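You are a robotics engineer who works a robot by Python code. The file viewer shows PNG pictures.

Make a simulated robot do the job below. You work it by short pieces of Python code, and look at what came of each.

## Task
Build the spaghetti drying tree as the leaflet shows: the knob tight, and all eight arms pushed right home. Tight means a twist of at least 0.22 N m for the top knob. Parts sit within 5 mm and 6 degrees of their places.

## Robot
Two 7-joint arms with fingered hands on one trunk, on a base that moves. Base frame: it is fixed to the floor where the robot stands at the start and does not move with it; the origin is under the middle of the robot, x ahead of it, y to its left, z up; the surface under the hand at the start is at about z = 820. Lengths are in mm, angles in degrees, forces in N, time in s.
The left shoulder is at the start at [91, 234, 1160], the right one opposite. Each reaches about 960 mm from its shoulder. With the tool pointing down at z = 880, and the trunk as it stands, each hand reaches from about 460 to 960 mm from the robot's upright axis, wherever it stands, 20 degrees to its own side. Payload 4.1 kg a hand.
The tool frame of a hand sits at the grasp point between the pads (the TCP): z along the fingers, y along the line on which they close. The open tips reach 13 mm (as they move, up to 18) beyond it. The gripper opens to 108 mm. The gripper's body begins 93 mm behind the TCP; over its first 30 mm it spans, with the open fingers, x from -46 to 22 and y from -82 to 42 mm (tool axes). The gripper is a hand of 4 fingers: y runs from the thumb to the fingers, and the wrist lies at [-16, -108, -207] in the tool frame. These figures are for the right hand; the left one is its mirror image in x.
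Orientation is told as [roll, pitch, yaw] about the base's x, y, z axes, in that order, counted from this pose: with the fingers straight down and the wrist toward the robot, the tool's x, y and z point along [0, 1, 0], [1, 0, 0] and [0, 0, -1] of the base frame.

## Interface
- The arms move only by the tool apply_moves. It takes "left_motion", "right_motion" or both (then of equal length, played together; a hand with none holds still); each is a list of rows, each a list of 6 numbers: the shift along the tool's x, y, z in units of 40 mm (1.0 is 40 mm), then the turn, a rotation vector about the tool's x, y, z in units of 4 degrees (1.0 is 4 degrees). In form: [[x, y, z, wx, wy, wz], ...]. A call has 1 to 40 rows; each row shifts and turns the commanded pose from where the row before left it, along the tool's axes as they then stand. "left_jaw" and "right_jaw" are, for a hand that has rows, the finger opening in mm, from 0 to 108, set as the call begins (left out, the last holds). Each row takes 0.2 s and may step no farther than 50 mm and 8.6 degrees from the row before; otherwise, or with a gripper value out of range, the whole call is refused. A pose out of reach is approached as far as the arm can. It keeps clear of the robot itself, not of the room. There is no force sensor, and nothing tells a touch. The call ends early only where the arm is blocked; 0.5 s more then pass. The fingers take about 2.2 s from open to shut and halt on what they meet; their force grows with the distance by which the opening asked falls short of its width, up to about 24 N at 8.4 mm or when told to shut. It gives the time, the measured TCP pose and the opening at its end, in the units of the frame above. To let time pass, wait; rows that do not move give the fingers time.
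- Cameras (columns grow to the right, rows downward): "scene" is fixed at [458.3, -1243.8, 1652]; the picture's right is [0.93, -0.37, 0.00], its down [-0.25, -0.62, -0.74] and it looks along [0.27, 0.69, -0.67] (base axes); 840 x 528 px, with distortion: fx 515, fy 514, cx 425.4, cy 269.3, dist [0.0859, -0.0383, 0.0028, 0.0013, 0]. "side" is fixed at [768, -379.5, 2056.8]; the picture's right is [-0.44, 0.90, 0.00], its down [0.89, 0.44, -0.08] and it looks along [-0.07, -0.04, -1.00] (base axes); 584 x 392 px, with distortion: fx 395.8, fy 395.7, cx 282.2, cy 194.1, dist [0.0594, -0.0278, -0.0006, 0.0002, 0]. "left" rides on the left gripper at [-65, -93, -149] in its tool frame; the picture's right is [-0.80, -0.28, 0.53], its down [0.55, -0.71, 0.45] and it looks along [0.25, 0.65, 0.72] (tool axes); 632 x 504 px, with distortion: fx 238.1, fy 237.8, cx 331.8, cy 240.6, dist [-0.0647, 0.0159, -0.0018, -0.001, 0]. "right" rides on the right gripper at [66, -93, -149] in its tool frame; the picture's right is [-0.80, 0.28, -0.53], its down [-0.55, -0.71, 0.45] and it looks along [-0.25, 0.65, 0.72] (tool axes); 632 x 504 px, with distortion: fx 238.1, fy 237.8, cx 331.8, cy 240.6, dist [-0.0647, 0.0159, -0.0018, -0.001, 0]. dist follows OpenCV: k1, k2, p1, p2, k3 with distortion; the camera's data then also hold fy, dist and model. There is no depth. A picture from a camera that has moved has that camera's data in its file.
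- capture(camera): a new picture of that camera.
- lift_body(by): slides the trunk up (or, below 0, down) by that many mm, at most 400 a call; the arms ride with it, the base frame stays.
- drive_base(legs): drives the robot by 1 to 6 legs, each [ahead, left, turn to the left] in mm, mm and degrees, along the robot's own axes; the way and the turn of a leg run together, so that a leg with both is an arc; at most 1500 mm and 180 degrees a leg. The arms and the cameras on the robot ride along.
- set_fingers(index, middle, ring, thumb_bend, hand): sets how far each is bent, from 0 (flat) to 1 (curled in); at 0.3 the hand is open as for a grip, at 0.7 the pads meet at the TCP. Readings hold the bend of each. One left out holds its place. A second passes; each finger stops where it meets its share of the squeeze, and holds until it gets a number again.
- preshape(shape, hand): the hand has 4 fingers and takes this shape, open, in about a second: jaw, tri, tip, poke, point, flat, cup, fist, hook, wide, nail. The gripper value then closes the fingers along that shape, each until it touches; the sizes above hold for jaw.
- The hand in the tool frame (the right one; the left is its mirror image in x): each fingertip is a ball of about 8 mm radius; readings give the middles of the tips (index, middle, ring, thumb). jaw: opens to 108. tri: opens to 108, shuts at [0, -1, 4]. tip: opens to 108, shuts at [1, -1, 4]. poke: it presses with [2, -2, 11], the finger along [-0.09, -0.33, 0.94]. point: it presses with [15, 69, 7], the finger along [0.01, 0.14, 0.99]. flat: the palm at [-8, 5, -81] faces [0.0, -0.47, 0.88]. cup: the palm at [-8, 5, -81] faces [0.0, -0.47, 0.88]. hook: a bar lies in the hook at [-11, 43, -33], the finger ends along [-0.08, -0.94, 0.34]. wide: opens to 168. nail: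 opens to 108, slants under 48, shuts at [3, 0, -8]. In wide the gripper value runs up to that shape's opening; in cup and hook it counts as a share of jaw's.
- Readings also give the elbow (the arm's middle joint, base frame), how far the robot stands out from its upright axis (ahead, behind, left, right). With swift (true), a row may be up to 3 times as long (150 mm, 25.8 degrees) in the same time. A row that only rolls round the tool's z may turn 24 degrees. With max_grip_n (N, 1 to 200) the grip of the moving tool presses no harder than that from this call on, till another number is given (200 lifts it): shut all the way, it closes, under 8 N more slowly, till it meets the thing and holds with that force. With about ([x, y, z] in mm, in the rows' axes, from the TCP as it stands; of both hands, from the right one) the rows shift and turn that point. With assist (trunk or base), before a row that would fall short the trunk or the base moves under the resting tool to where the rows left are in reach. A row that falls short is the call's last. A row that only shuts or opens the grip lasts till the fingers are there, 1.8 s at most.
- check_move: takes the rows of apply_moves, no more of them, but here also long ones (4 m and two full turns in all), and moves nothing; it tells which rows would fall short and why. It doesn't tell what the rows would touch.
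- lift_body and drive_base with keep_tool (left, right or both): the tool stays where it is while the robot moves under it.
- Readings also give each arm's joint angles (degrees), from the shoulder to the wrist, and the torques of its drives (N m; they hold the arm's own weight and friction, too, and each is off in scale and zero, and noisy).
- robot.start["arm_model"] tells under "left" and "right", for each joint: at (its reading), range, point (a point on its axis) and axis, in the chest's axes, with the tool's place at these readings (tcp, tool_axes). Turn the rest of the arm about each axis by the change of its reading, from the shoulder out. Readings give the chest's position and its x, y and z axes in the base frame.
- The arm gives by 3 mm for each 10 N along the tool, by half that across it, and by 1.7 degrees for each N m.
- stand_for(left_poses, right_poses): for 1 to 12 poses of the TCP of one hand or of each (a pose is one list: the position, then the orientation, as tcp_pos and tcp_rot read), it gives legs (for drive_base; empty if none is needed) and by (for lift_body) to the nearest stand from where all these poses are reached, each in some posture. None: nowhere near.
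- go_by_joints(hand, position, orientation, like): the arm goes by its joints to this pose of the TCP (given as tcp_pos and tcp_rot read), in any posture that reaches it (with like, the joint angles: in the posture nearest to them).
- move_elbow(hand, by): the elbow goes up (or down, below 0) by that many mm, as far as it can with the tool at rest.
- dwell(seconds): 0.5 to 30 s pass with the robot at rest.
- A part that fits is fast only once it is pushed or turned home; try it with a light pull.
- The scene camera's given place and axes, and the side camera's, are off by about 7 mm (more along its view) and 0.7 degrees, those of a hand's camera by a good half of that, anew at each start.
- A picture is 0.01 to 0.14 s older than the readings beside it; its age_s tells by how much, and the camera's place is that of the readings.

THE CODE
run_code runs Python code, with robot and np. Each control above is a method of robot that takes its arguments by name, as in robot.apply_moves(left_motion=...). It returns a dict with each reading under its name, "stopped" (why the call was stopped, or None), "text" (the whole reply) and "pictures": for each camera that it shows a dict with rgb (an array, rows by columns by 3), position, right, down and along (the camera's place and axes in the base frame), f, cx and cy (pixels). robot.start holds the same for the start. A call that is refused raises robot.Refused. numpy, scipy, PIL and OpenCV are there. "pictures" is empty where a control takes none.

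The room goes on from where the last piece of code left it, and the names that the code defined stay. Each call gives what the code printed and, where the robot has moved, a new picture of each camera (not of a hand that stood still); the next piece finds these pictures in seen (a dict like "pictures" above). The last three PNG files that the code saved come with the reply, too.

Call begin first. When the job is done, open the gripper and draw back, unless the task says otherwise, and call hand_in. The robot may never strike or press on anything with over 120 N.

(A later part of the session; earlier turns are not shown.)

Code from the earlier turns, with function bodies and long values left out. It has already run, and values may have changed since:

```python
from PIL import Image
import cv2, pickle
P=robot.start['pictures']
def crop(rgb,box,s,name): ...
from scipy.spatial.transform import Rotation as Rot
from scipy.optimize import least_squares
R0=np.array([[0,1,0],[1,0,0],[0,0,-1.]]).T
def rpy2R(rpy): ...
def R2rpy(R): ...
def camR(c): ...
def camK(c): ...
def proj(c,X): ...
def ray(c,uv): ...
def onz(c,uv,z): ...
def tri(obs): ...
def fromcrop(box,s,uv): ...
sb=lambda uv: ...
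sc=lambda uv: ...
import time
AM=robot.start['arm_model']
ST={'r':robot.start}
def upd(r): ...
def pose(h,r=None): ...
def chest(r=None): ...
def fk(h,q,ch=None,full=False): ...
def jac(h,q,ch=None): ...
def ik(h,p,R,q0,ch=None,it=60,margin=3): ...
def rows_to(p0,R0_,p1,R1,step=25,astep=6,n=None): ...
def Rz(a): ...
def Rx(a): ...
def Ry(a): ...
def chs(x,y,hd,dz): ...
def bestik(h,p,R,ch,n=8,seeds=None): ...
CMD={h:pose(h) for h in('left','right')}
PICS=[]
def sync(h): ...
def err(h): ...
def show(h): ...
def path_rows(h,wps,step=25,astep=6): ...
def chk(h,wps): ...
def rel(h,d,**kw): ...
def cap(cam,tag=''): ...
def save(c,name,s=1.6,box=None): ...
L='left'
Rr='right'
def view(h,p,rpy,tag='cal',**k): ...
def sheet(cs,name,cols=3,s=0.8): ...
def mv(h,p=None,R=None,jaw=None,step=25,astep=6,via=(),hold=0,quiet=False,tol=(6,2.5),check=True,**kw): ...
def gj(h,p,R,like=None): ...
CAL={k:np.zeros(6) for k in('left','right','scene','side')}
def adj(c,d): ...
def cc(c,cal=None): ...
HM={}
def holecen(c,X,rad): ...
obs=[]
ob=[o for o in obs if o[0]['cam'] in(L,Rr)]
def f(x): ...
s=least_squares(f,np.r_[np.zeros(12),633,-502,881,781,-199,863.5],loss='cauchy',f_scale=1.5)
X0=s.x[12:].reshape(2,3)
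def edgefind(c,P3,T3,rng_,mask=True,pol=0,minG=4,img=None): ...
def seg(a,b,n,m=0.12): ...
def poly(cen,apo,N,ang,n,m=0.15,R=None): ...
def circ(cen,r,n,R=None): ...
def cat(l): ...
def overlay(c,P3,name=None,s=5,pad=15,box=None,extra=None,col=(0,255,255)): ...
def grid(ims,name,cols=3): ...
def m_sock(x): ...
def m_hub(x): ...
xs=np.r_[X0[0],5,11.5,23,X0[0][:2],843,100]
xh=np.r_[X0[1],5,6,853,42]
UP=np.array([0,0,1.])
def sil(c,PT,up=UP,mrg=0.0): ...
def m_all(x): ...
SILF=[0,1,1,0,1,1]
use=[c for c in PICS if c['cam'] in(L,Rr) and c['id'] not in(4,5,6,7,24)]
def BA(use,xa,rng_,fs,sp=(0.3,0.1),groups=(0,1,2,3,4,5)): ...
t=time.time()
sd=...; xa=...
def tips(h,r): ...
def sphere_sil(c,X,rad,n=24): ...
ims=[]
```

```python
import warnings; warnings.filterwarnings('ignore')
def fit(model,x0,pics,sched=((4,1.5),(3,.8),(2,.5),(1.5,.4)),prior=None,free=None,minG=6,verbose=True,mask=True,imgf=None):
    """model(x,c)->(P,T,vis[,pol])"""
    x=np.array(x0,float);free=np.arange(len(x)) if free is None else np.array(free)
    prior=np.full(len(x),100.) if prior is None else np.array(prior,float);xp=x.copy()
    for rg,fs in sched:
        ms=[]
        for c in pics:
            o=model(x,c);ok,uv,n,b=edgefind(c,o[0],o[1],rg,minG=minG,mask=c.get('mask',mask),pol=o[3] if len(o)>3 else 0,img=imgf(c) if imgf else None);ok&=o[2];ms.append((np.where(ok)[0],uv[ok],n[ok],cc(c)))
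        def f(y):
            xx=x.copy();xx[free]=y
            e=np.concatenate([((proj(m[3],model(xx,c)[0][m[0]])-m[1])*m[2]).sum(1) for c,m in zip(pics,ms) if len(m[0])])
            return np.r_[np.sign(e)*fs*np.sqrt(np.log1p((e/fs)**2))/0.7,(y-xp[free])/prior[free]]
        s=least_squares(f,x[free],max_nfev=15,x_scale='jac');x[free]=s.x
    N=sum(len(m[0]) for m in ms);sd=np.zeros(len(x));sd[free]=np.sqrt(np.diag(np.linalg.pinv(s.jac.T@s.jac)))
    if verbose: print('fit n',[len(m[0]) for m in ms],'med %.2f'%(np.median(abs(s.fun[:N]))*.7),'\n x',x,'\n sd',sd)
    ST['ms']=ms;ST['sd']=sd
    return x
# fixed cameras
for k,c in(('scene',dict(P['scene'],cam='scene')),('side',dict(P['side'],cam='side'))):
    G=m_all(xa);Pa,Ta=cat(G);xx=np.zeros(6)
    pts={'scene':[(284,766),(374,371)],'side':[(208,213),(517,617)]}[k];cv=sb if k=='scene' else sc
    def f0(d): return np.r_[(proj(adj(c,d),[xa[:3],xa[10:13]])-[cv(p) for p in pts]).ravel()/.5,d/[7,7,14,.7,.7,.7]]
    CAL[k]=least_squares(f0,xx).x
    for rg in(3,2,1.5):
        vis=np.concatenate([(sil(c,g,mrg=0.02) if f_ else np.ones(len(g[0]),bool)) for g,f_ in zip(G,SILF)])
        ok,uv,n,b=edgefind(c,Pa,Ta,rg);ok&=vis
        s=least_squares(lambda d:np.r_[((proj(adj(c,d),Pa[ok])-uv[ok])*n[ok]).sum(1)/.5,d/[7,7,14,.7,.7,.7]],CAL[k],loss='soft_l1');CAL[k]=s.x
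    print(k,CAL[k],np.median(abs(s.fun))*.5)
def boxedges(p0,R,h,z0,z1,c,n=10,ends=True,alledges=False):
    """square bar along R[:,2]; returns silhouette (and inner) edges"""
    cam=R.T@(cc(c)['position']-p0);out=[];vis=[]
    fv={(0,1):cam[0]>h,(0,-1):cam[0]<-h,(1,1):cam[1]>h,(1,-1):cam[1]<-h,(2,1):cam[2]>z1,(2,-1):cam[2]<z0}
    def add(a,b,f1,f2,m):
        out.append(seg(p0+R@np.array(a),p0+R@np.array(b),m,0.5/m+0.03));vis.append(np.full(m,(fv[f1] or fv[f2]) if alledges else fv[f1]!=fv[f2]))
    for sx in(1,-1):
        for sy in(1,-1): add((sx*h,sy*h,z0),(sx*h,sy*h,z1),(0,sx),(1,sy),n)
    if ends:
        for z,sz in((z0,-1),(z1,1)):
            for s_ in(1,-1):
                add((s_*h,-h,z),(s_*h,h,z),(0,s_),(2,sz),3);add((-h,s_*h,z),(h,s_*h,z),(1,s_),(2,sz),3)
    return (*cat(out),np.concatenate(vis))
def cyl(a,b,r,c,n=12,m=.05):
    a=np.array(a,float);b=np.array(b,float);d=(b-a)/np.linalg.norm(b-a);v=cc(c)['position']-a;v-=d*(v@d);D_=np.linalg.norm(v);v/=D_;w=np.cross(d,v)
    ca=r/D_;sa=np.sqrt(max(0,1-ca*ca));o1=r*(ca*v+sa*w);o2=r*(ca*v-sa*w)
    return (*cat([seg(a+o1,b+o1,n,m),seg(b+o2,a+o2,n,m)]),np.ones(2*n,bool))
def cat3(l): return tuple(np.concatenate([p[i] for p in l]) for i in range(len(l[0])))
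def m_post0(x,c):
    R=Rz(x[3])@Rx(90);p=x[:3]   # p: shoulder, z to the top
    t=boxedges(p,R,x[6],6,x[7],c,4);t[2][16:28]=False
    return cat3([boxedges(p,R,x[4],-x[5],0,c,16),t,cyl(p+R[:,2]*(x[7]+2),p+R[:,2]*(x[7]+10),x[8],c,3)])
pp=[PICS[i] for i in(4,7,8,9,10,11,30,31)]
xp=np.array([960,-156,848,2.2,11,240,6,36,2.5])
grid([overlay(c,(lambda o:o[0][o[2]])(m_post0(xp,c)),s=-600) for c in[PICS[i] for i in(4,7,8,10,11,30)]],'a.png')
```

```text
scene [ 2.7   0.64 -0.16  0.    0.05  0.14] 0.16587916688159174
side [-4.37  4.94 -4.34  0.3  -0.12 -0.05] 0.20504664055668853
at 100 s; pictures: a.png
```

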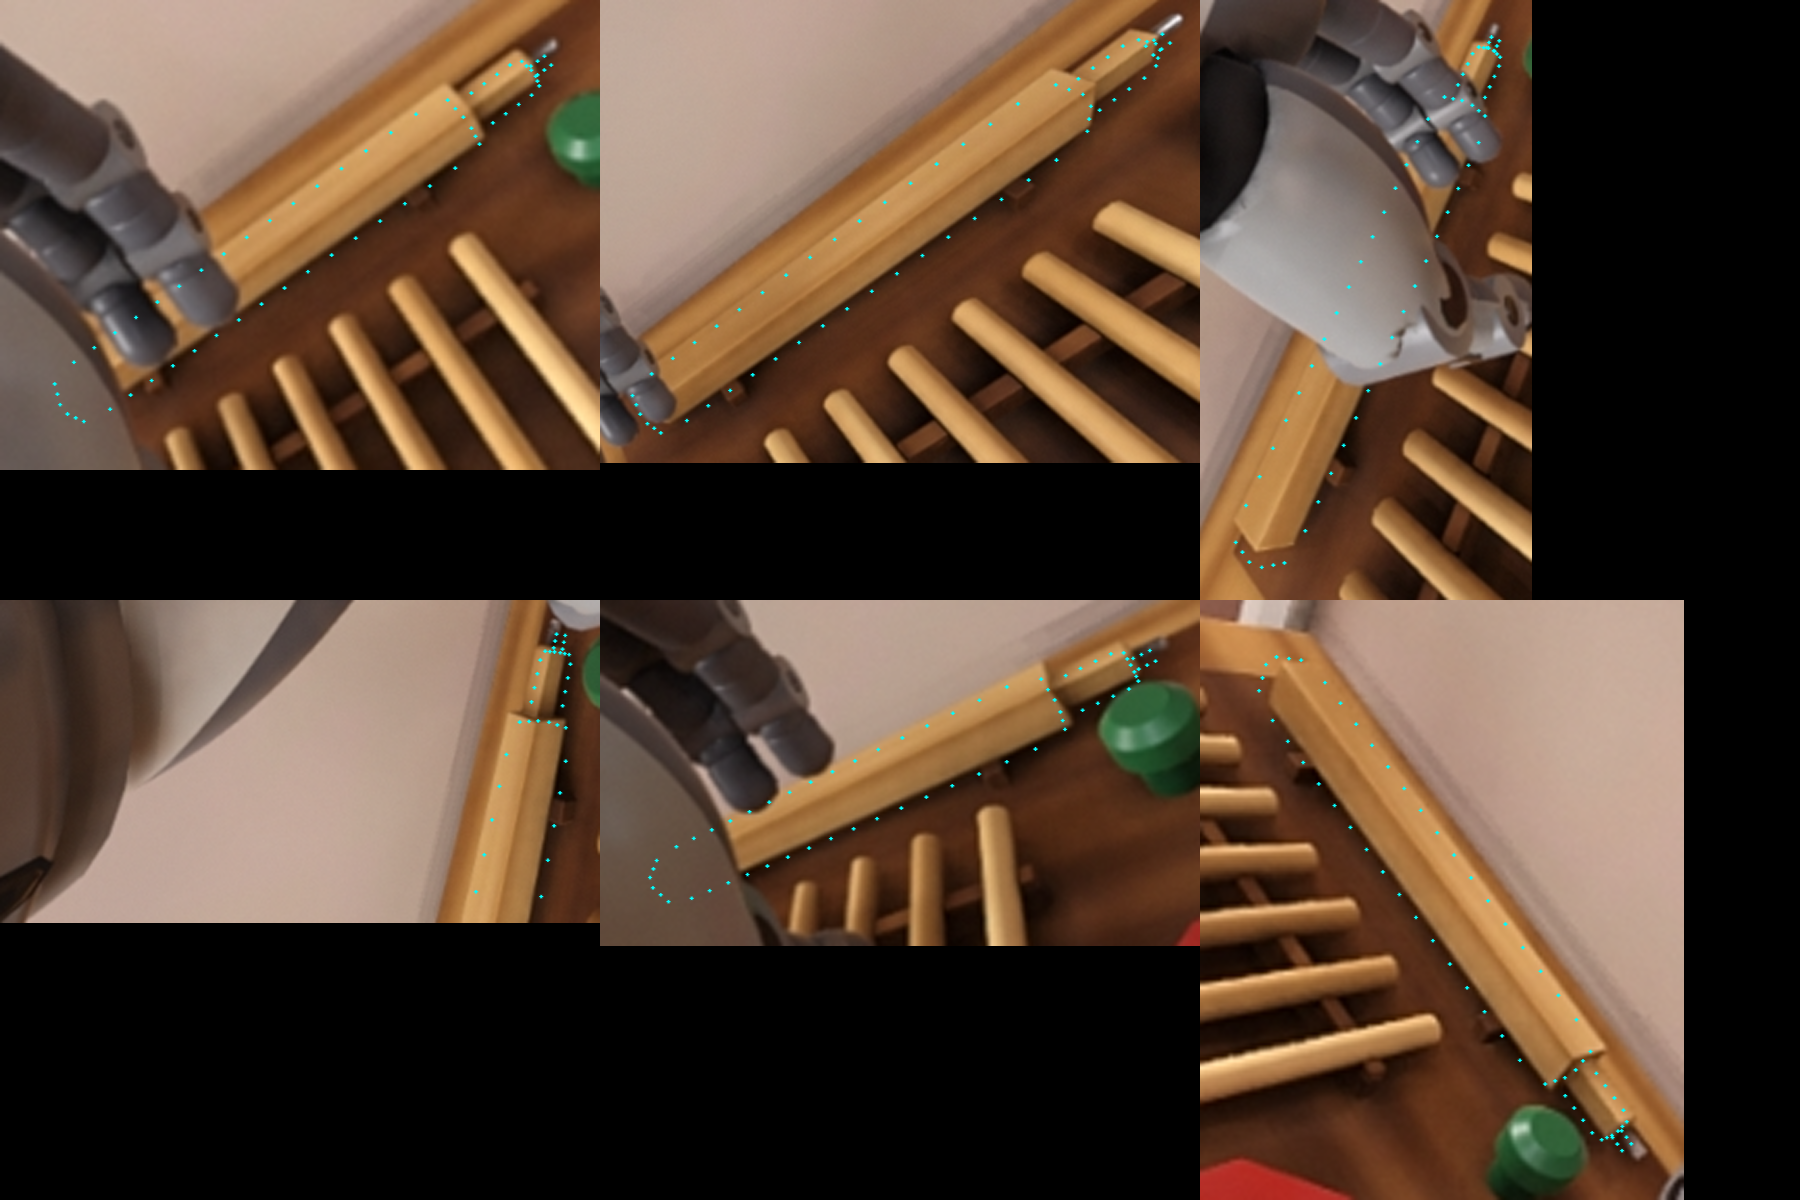

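```python
def mv(h,p=None,R=None,jaw=None,step=25,astep=6,via=(),hold=0,quiet=False,tol=(6,2.5),check=True,**kw):
    p=CMD[h][0] if p is None else np.array(p,float); R=CMD[h][1] if R is None else R
    rows,end=path_rows(h,list(via)+[(p,R)],step,astep); rows+=[[0]*6]*hold
    for i in range(0,len(rows),40):
        a={h+'_motion':rows[i:i+40]}
        if check:
            t=robot.check_move(**a)['text']
            if not t.startswith('every row is in reach'):
                if i: sync(h)
                raise RuntimeError('check: '+t)
        if jaw is not None: a[h+'_jaw']=float(jaw)
        r=upd(robot.apply_moves(**a,**kw)); ST['txt']=r['text']
        extra=[l for l in r['text'].split('\n') if not l.startswith(('time_s','left_','right_','trunk travel','robot x','stands out','chest ','right joints allow','left joints allow'))]
        if extra: print('MSG',extra)
        if r['stopped']:
            sync(h); show(h); raise RuntimeError('stopped')
    CMD[h]=end
    if not quiet: show(h)
    e=err(h)
    if np.linalg.norm(e[0])>tol[0] or np.linalg.norm(e[1])>tol[1]:
        show(h); raise RuntimeError('large error')
    return r
n0=len(PICS)
view(L,(900,115,930),[0,0,-5]);view(L,(920,20,920),[0,0,-30]);view(L,(925,-110,915),[0,10,-15])
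pp=PICS[n0:]+[PICS[i] for i in(8,10,11,30,31)]
xp=fit(m_post0,[964,-158,849,2.2,11,236,6,36,2.5],pp,sched=((3,1.5),(2.5,.8),(2,.5),(1.5,.4)))
grid([overlay(c,(lambda o:o[0][o[2]])(m_post0(xp,c)),s=-600) for c in pp[:6]],'a.png')
def m_dow0(x,c):
    d=Rz(x[3])@np.array([1.,0,0]);e=Rz(x[3])@np.array([0,1.,0]);o=[]
    for i in range(8):
        m=x[:3]+e*x[4]*i; o.append(cyl(m-d*x[5]/2,m+d*x[5]/2,x[6],c,10))
        for sg in(1,-1):
            P_,T=circ(m+sg*d*x[5]/2,x[6],16,np.c_[e,UP,d]);N=(P_-(m+sg*d*x[5]/2))/x[6];v=cc(c)['position']-P_;v/=np.linalg.norm(v,axis=1)[:,None]
            o.append((P_,T,((v*N).sum(1)*np.sign(v@d*sg)<-0.45*np.sqrt(1-(v@d)**2))))
    return cat3(o)
xd=fit(m_dow0,[817,-126,847,2.2,31.4,181,6],pp,sched=((5,2),(4,1.5),(2.5,.8),(2,.5),(1.5,.4)))
grid([overlay(c,(lambda o:o[0][o[2]])(m_dow0(xd,c)),s=-800) for c in [pp[i] for i in(0,1,3,6)]],'b.png',2)
```

```text
l p [901.1 117.3 935. ] rpy [ 0.   0.  -4.9] w 39.5 err [1.1 2.3 5. ] [0.  0.  0.1] q [ 58  62 -46  72  69 -59  16] chz 1154.5
l p [920.7  20.6 921.7] rpy [  0.2   0.2 -30.1] w 39.5 err [0.7 0.6 1.7] [ 0.27  0.07 -0.1 ] q [ 62  54 -45  66  81 -62 -11] chz 1146.7
l p [ 924.  -109.1  915.1] rpy [ -0.1  10.  -15.1] w 39.5 err [-1.   0.9  0.1] [-0.1   0.03 -0.08] q [ 70  43 -54  69  67 -71  22] chz 1145.7
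fit n [55, 50, 36, 32, 31, 39, 51, 56] med 0.15 
 x [ 962.29 -159.94  850.75    2.31   10.94  237.44    5.89   34.07    2.18] 
 sd [0.2  0.43 0.22 0.06 0.06 0.52 0.09 0.48 0.21]
fit n [120, 79, 103, 148, 17, 144, 215, 183] med 0.29 
 x [ 815.08 -128.63  848.82    2.25   30.78  177.88    5.98] 
 sd [0.07 0.06 0.08 0.03 0.02 0.12 0.03]
at 108 s; pictures: scene, left, side, a.png, b.png
```

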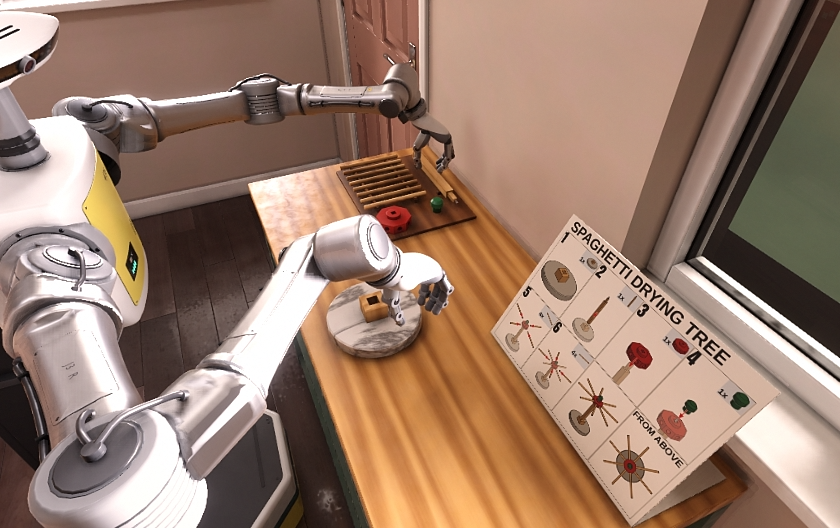

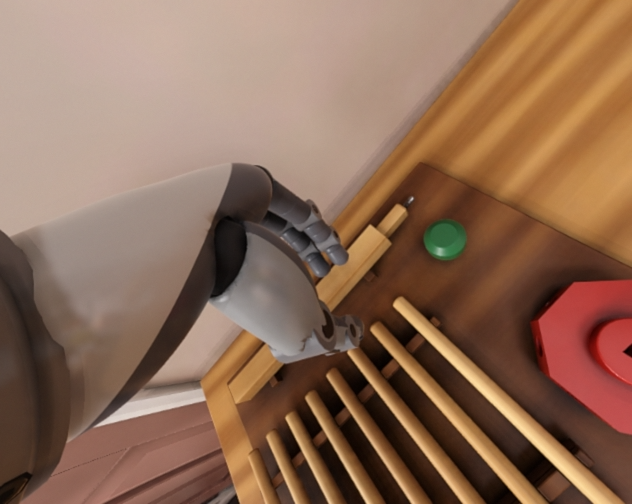

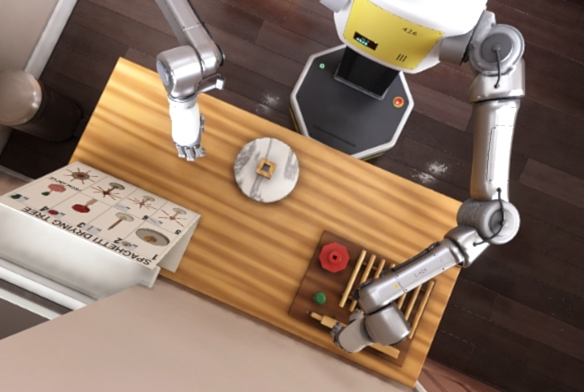

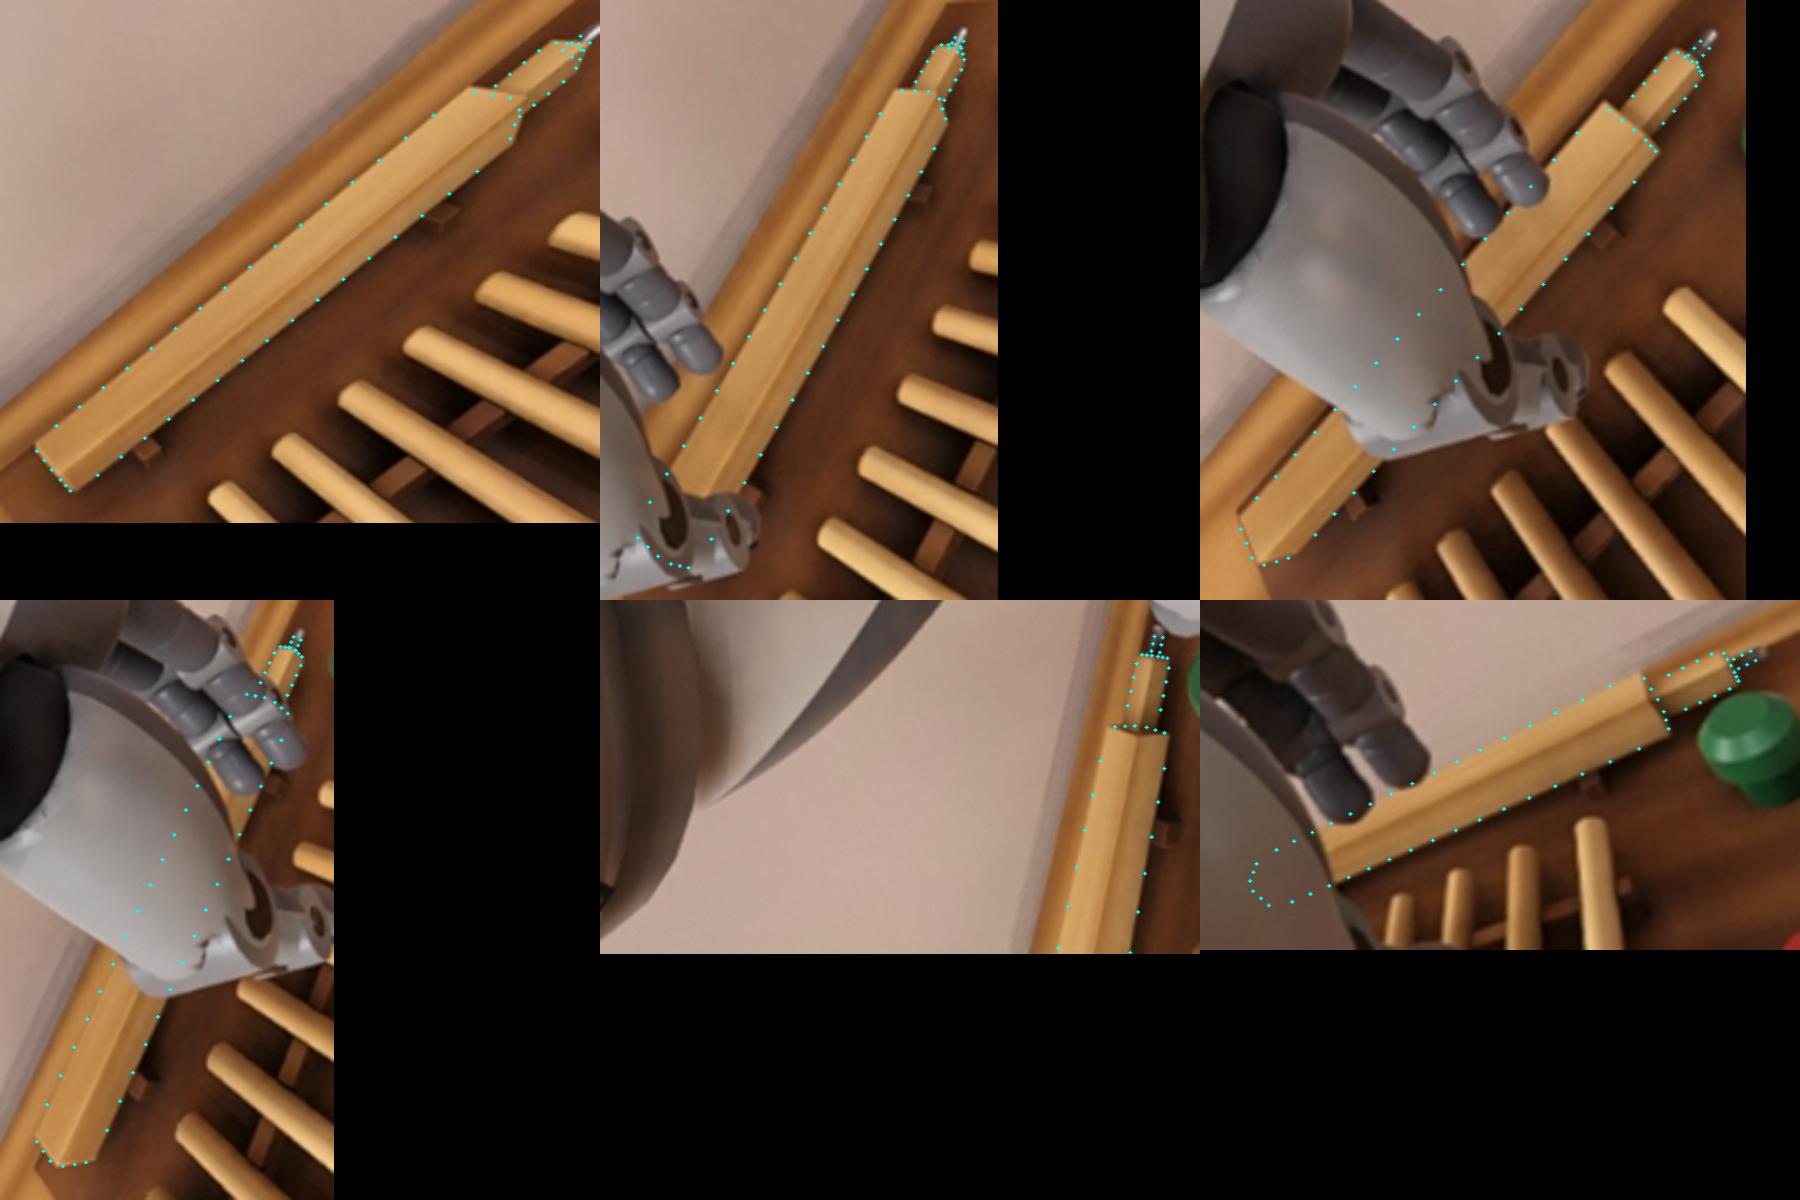

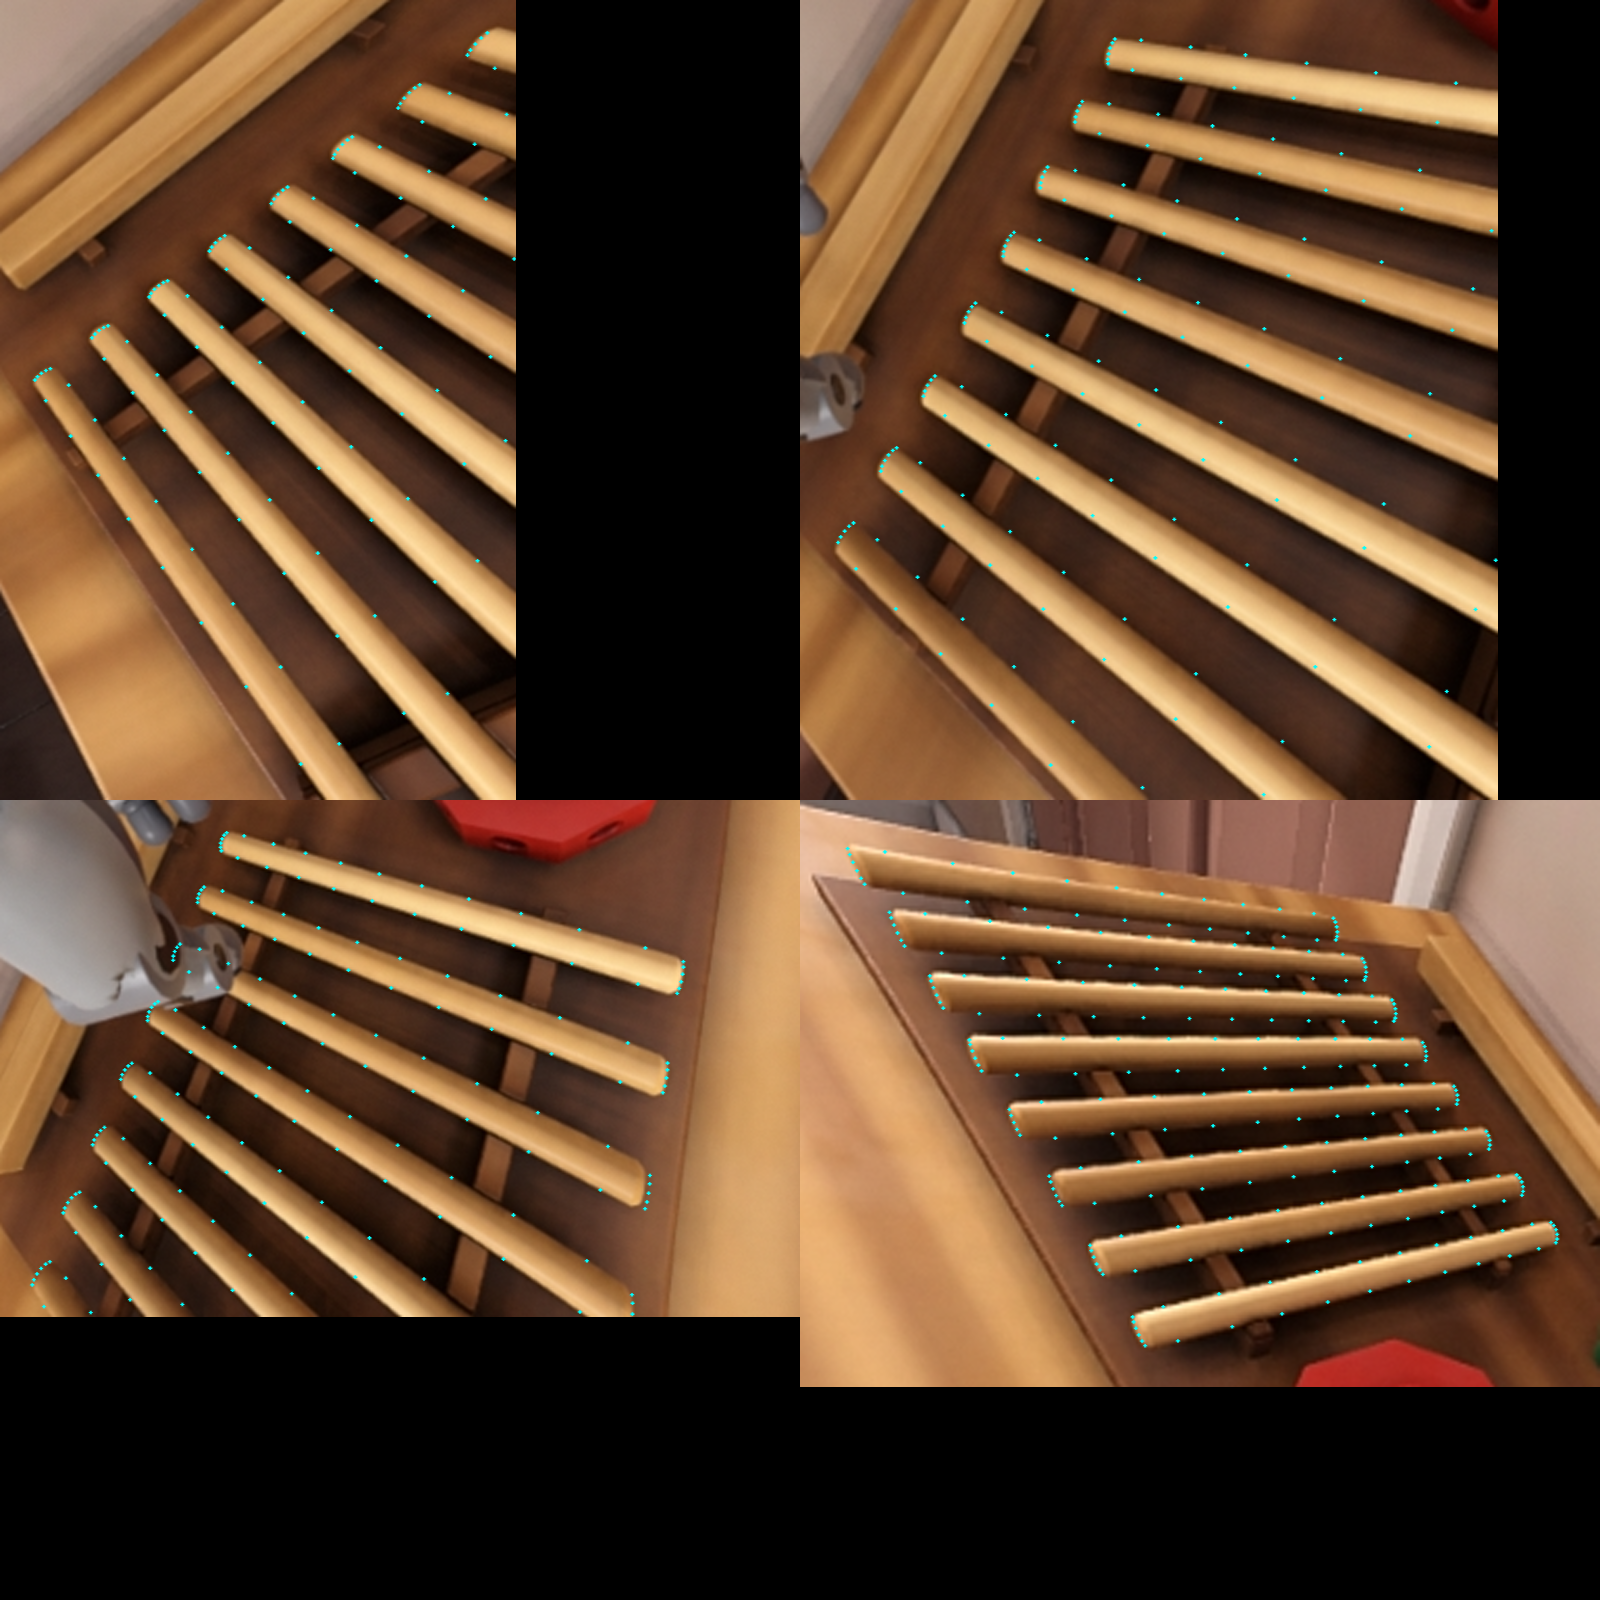

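```python
Rpost=Rz(xp[3])@Rx(90); pbot=xp[:3]-Rpost[:,2]*xp[5]
gp=pbot+Rpost[:,2]*130; gp[2]=852.5; Rg=rpy2R([0,0,xp[3]]); print(gp)
def simpath(h,wps,q0=None,ch=None,start=None):
    q=np.array(ST['r'][h+'_joint angles']) if q0 is None else np.array(q0,float);rg=np.array(AM[h]['range'])
    p0,Ra=start or CMD[h]
    for p,R in wps:
        p=np.array(p,float);rv=Rot.from_matrix(Ra.T@R).as_rotvec();n=int(max(1,np.linalg.norm(p-p0)/30,np.degrees(np.linalg.norm(rv))/8));we=0;wm=999
        for t in np.arange(1,n+1)/n:
            q,e=ik(h,p0+(p-p0)*t,Ra@Rot.from_rotvec(rv*t).as_matrix(),q,ch);we=max(we,e);wm=min(wm,np.minimum(q-rg[:,0],rg[:,1]-q).min())
        pts=fk(h,q,ch,True)[2]
        print(p.round(),'q',q.round(),'err %.0f margin %.0f'%(we,wm),'elbow',pts[3].round(),'wrist',pts[5].round());p0,Ra=p,R
    return q
SOCK=xa[:3].copy();SYAW=xa[3]
for a in(0,90):
    Ru=Rz(SYAW+a)@Rx(-90)@R0
    w=[(gp+[0,0,60],Rg),(gp,Rg),(gp+[-40,0,120],Rg),((760,-300,1060),Ru),(SOCK+[0,0,150],Ru),(SOCK+[0,0,90],Ru)]
    simpath(L,w); chk(L,w)
print(onz(cc(dict(P['side'],cam='side')),(300,340),822),onz(cc(dict(P['side'],cam='side')),(400,383),822))
```

```text
[957.95 -52.59 852.5 ]
[958. -53. 912.] q [ 66.  45. -54.  68.  53. -64.  40.] err 0 margin 48 elbow [ 524.   61. 1083.] wrist [ 849.  -41. 1120.]
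[958. -53. 852.] q [ 62.  42. -56.  65.  50. -58.  40.] err 0 margin 54 elbow [ 520.   53. 1053.] wrist [ 849.  -41. 1060.]
[918. -53. 972.] q [ 66.  52. -51.  82.  54. -72.  45.] err 0 margin 43 elbow [ 505.   98. 1105.] wrist [ 809.  -41. 1180.]
[ 760. -300. 1060.] q [ 29.  35. -21. 118.  58. -33.  85.] err 0 margin 26 elbow [393.  69. 885.] wrist [ 650.  -94. 1044.]
[ 636. -509. 1036.] q [ 20.   1. -38. 125.  14. -47.  94.] err 0 margin 18 elbow [ 331. -140.  793.] wrist [ 526. -302. 1020.]
[ 636. -509.  976.] q [ 15.   3. -40. 120.  15. -38.  91.] err 0 margin 24 elbow [ 299. -124.  781.] wrist [ 526. -302.  960.]
every row is in reach
left fingertips at the last pose, as now bent (base frame): [[664.0, -512.0, 985.0], [664.0, -512.0, 966.0], [664.0, -508.0, 949.0], [607.0, -512.0, 974.0]]
[958. -53. 912.] q [ 66.  45. -54.  68.  53. -64.  40.] err 0 margin 48 elbow [ 524.   61. 1083.] wrist [ 849.  -41. 1120.]
[958. -53. 852.] q [ 62.  42. -56.  65.  50. -58.  40.] err 0 margin 54 elbow [ 520.   53. 1053.] wrist [ 849.  -41. 1060.]
[918. -53. 972.] q [ 66.  52. -51.  82.  54. -72.  45.] err 0 margin 43 elbow [ 505.   98. 1105.] wrist [ 809.  -41. 1180.]
[ 760. -300. 1060.] q [  45.    8.  -52.   98.  -55. -111.  157.] err 0 margin 4 elbow [ 466. -131.  884.] wrist [ 554. -410. 1044.]
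[ 636. -509. 1036.] q [  38.  -20.  -61.   79.  -75. -112.  158.] err 19 margin 3 elbow [ 377. -299.  867.] wrist [ 426. -595. 1008.]
[ 636. -509.  976.] q [  33.  -20.  -63.   73.  -75. -112.  167.] err 12 margin 3 elbow [ 357. -295.  852.] wrist [ 426. -603.  954.]
left hand would fall short: row 27, 28, 29 (row 27: the arm would meet the robot's body; short by 7.0 mm and 0.0 degrees; the last pose is in reach with the trunk moved by -400.0 mm; with assist the robot looks for a place from which the rows are in reach)
left fingertips at the last pose, as now bent (base frame): [[639.0, -481.0, 985.0], [639.0, -481.0, 966.0], [636.0, -481.0, 949.0], [639.0, -538.0, 974.0]]
[1053.85 -185.05  822.  ] [1030.42  134.21  822.  ]
at 108 s; pictures: scene, side
```

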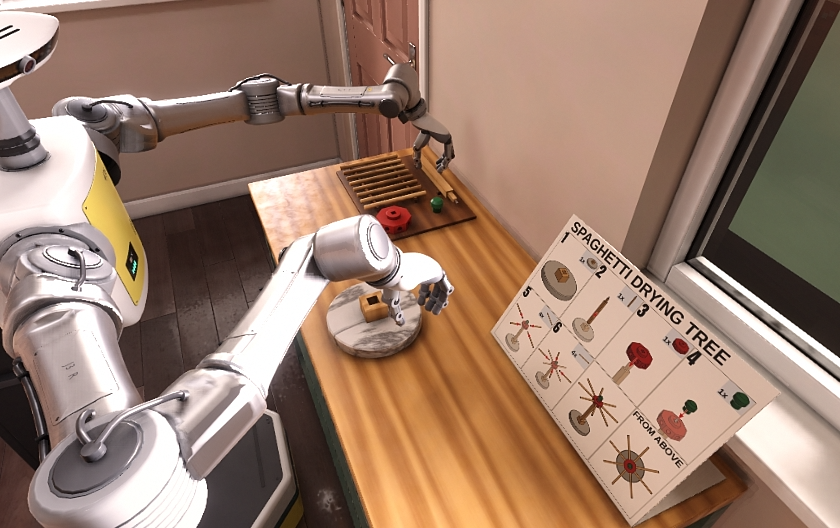

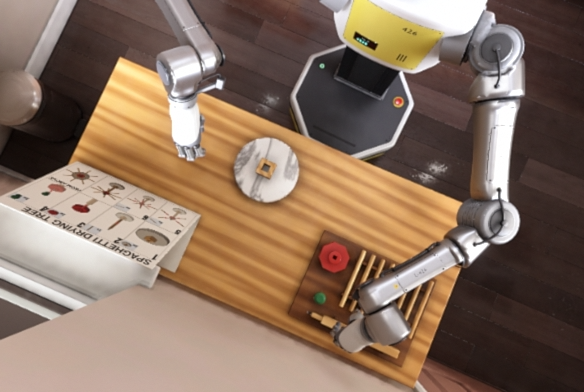

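```python
def settle(h,p,R,n=3,tp=0.5,ta=0.25,quiet=False,mx=6):
    p=np.array(p,float)
    for i in range(n):
        pm,Rm=pose(h);e=p-pm;er=Rot.from_matrix(R@Rm.T).as_rotvec()
        if np.linalg.norm(e)<tp and np.degrees(np.linalg.norm(er))<ta: break
        if np.linalg.norm(e)>mx: raise RuntimeError('settle: far off %s'%e)
        if np.degrees(np.linalg.norm(er))<ta: er=er*0
        mv(h,CMD[h][0]+0.8*e,Rot.from_rotvec(0.7*er).as_matrix()@CMD[h][1],hold=2,quiet=True,check=False,tol=(9,3))
    pm,Rm=pose(h)
    if not quiet: print(h[0],'settled',pm,'res',pm-p,np.degrees(Rot.from_matrix(Rm@R.T).as_rotvec()),'n',i)
def go(h,p,R,**k):
    k.setdefault('hold',2);mv(h,p,R,**k);settle(h,p,R)
go(L,gp+[0,0,45],Rg,jaw=42)
off=CMD[L][0]-pose(L)[0]
mv(L,gp+off,step=10,hold=2);settle(L,gp,Rg)
c=cap(L,'pregrasp');print(ST['r']['left_fingertips'])
overlay(c,(lambda o:o[0][o[2]])(m_post0(xp,c)),'a.png',s=-1000);
```

```text
l p [955.7 -50.7 899. ] rpy [ 0.1 -0.1  2.4] w 41.2 err [-2.25  1.89  1.5 ] [ 0.1  -0.1   0.09] q [ 64  45 -54  69  51 -63  40] chz 1145.7
l settled [957.7 -52.4 898.7] res [-0.25  0.19  1.2 ] [ 0.1  -0.1   0.09] n 2
l p [959.2 -52.2 851.9] rpy [ 0.1 -0.1  2.4] w 41.2 err [0.48 2.16 0.76] [ 0.1  -0.1   0.09] q [ 62  42 -55  66  49 -58  41] chz 1147.4
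l settled [959.3 -52.6 852.7] res [ 1.35 -0.01  0.2 ] [ 0.1  -0.1   0.09] n 2
[[-9.1, 28.8, 3.8], [10.8, 28.3, 4.4], [26.9, 28.5, -0.3], [1.2, -29.4, 3.4]]
at 115 s; pictures: scene, left, side, a.png
```

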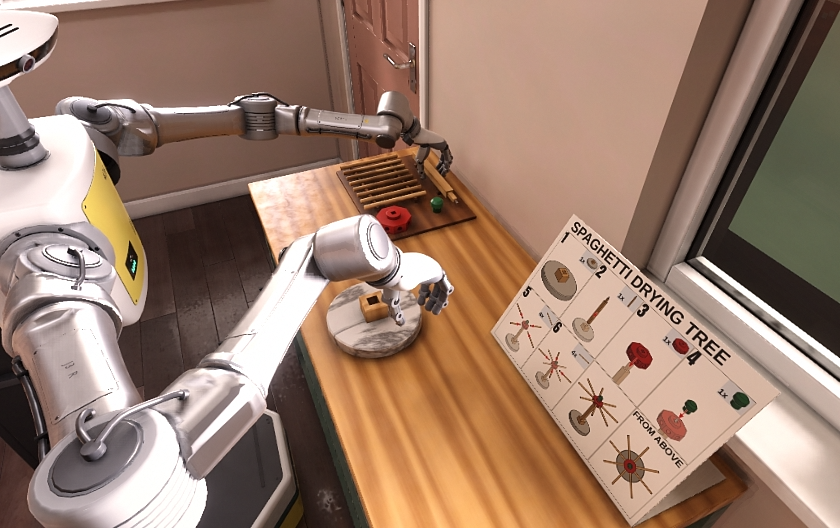

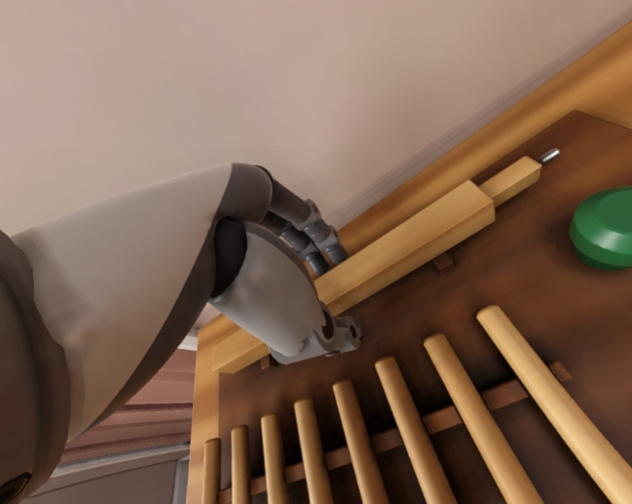

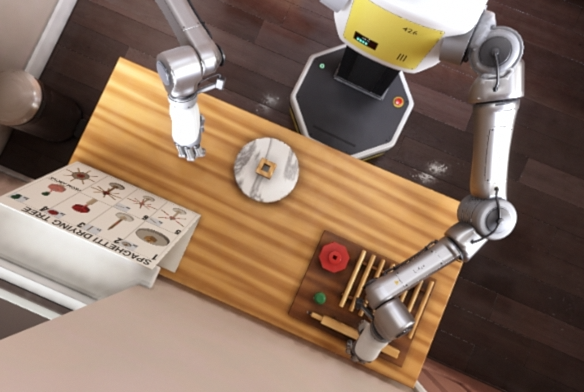

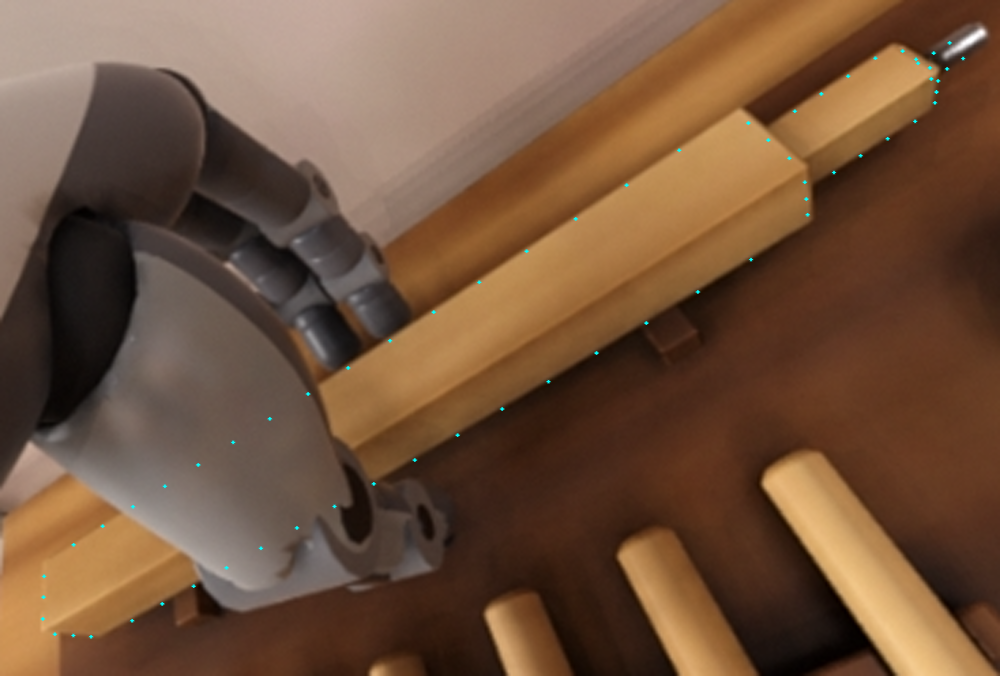

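```python
def grip(h,w,n=1,**k):
    r=upd(robot.apply_moves(**{h+'_motion':[[0]*6]*n,h+'_jaw':float(w)},**k)); show(h); print('  tips',r[h+'_fingertips']); return r
grip(L,0); upd(robot.dwell(seconds=1.0));print(ST['r']['left_fingertips'],ST['r']['left_grip_width'])
rel(L,[0,0,35],step=8,hold=2)
c=cap(L,'postlift');print(ST['r']['left_fingertips'])
def m_post(x,c,R0p=None):
    R=Rot.from_rotvec(np.radians(x[3:6])).as_matrix()@(ST['Rp'] if R0p is None else R0p);p=x[:3]  # p: bottom centre
    t=boxedges(p,R,5.9,xp[5]+6,xp[5]+xp[7],c,4);t[2][16:28]=False
    return cat3([boxedges(p,R,10.95,0,xp[5],c,16),t])
ST['Rp']=Rpost
x=fit(m_post,np.r_[pbot+[0,0,35],0,0,0],[c],sched=((6,2),(4,1.5),(2.5,.8),(1.5,.4)),prior=[5]*6)
overlay(c,(lambda o:o[0][o[2]])(m_post(x,c)),'a.png',s=-1000);
```

```text
l p [958.5 -52.2 853. ] rpy [ 0.1 -0.1  2.4] w 17.5 err [0.22 1.66 1.62] [ 0.1  -0.1   0.09] q [ 62  43 -55  66  49 -59  41] chz 1147.4
  tips [[-9.5, 12.4, 4.8], [10.0, 13.2, 3.8], [26.8, 14.9, 0.5], [0.7, -19.1, 2.9]]
[[-8.1, 14.5, 3.9], [10.0, 13.2, 3.8], [28.2, 14.1, 0.1], [1.0, -18.4, 3.2]] 14.7
l p [956.4 -53.2 885.1] rpy [ 0.2 -0.2  2.5] w 14.2 err [-1.88  0.66 -1.28] [ 0.21 -0.19  0.19] q [ 63  44 -54  69  50 -62  41] chz 1147.3
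[[-8.1, 14.5, 3.9], [10.0, 13.2, 3.8], [28.2, 14.1, 0.1], [1.0, -18.4, 3.2]]
fit n [43] med 0.14 
 x [944.2   73.86 889.11   2.93   1.99   2.78] 
 sd [0.44 0.58 0.57 0.29 1.8  0.21]
at 120 s; pictures: scene, left, side, a.png
```

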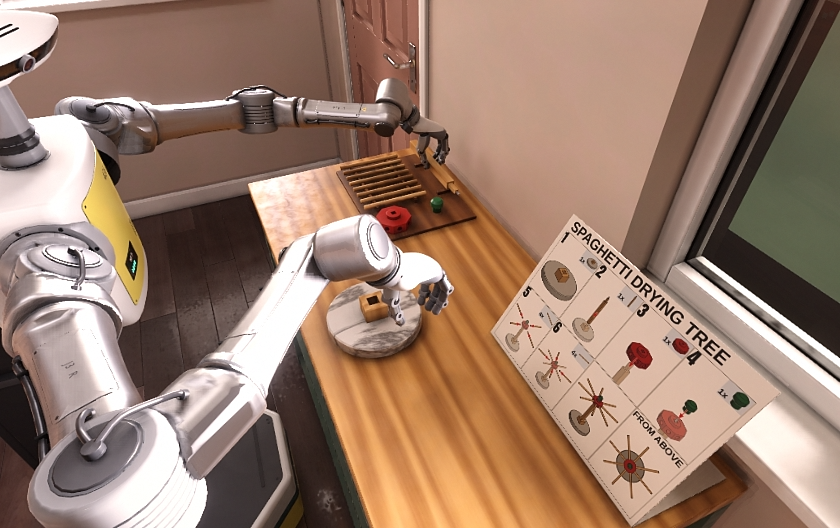

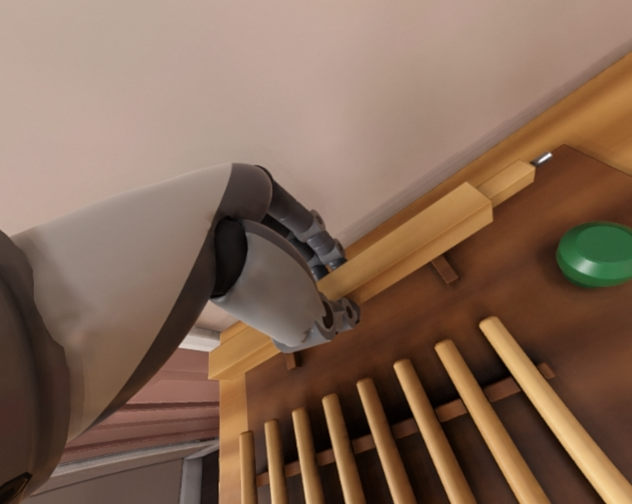

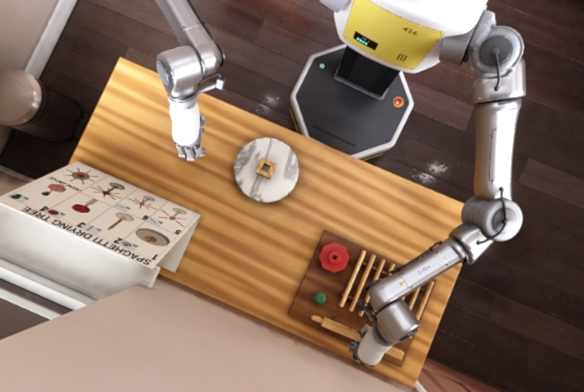

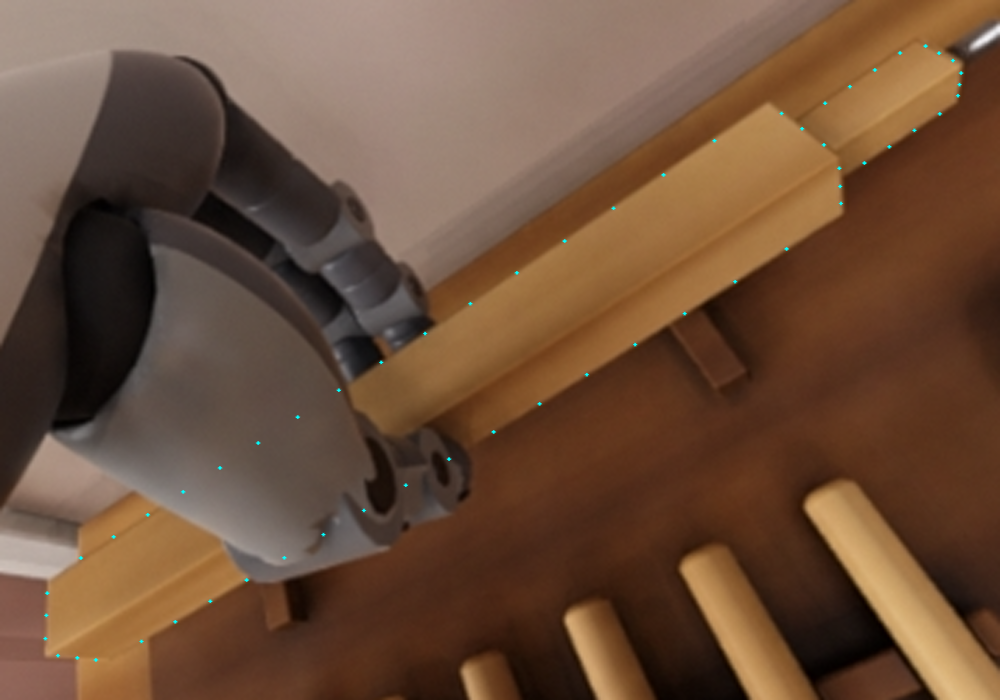

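```python
mv(Rr,(690,-640,935),rpy2R([40,0,0]));print(ST['r']['right_elbow'])
Ru=Rz(SYAW)@Rx(-90)@R0
mv(L,(900,-60,990),Rg,step=20);print(ST['r']['left_elbow'])
mv(L,(800,-220,1060),Rx(-45)@R0,step=20,astep=5);print(ST['r']['left_elbow'])
mv(L,(720,-360,1070),Ru,step=20,astep=5);print(ST['r']['left_elbow'],ST['r']['left_grip_width'])
```

```text
r p [ 690.5 -638.4  935. ] rpy [39.9  0.3 -0.1] w 38.3 err [0.5 1.6 0. ] [-0.1  0.3 -0.1] q [ 36  87 -50 126  65 -26  74] chz 1147.3
[294.7, -966.3, 1144.6]
l p [898.  -59.5 992.2] rpy [ 0.2 -0.3  2.5] w 13.5 err [-2.   0.5  2.2] [ 0.21 -0.29  0.19] q [ 65  54 -50  88  54 -75  47] chz 1147.7
[492.9, 110.5, 1110.8]
l p [ 799.6 -219.5 1062.3] rpy [-44.9   0.1   0.2] w 13.3 err [-0.4  0.5  2.3] [0.1 0.1 0.2] q [ 51  54 -31 113  66 -61  75] chz 1146.9
[451.0, 139.8, 1049.9]
l p [ 720.2 -360.5 1069.7] rpy [-90.1   0.1   0.5] w 13.7 err [ 0.2 -0.5 -0.3] [-0.1   0.1   0.04] q [ 28  26 -25 124  41 -40  95] chz 1146.9
[386.0, 16.5, 854.2] 13.7
at 129 s; pictures: scene, right, left, side
```

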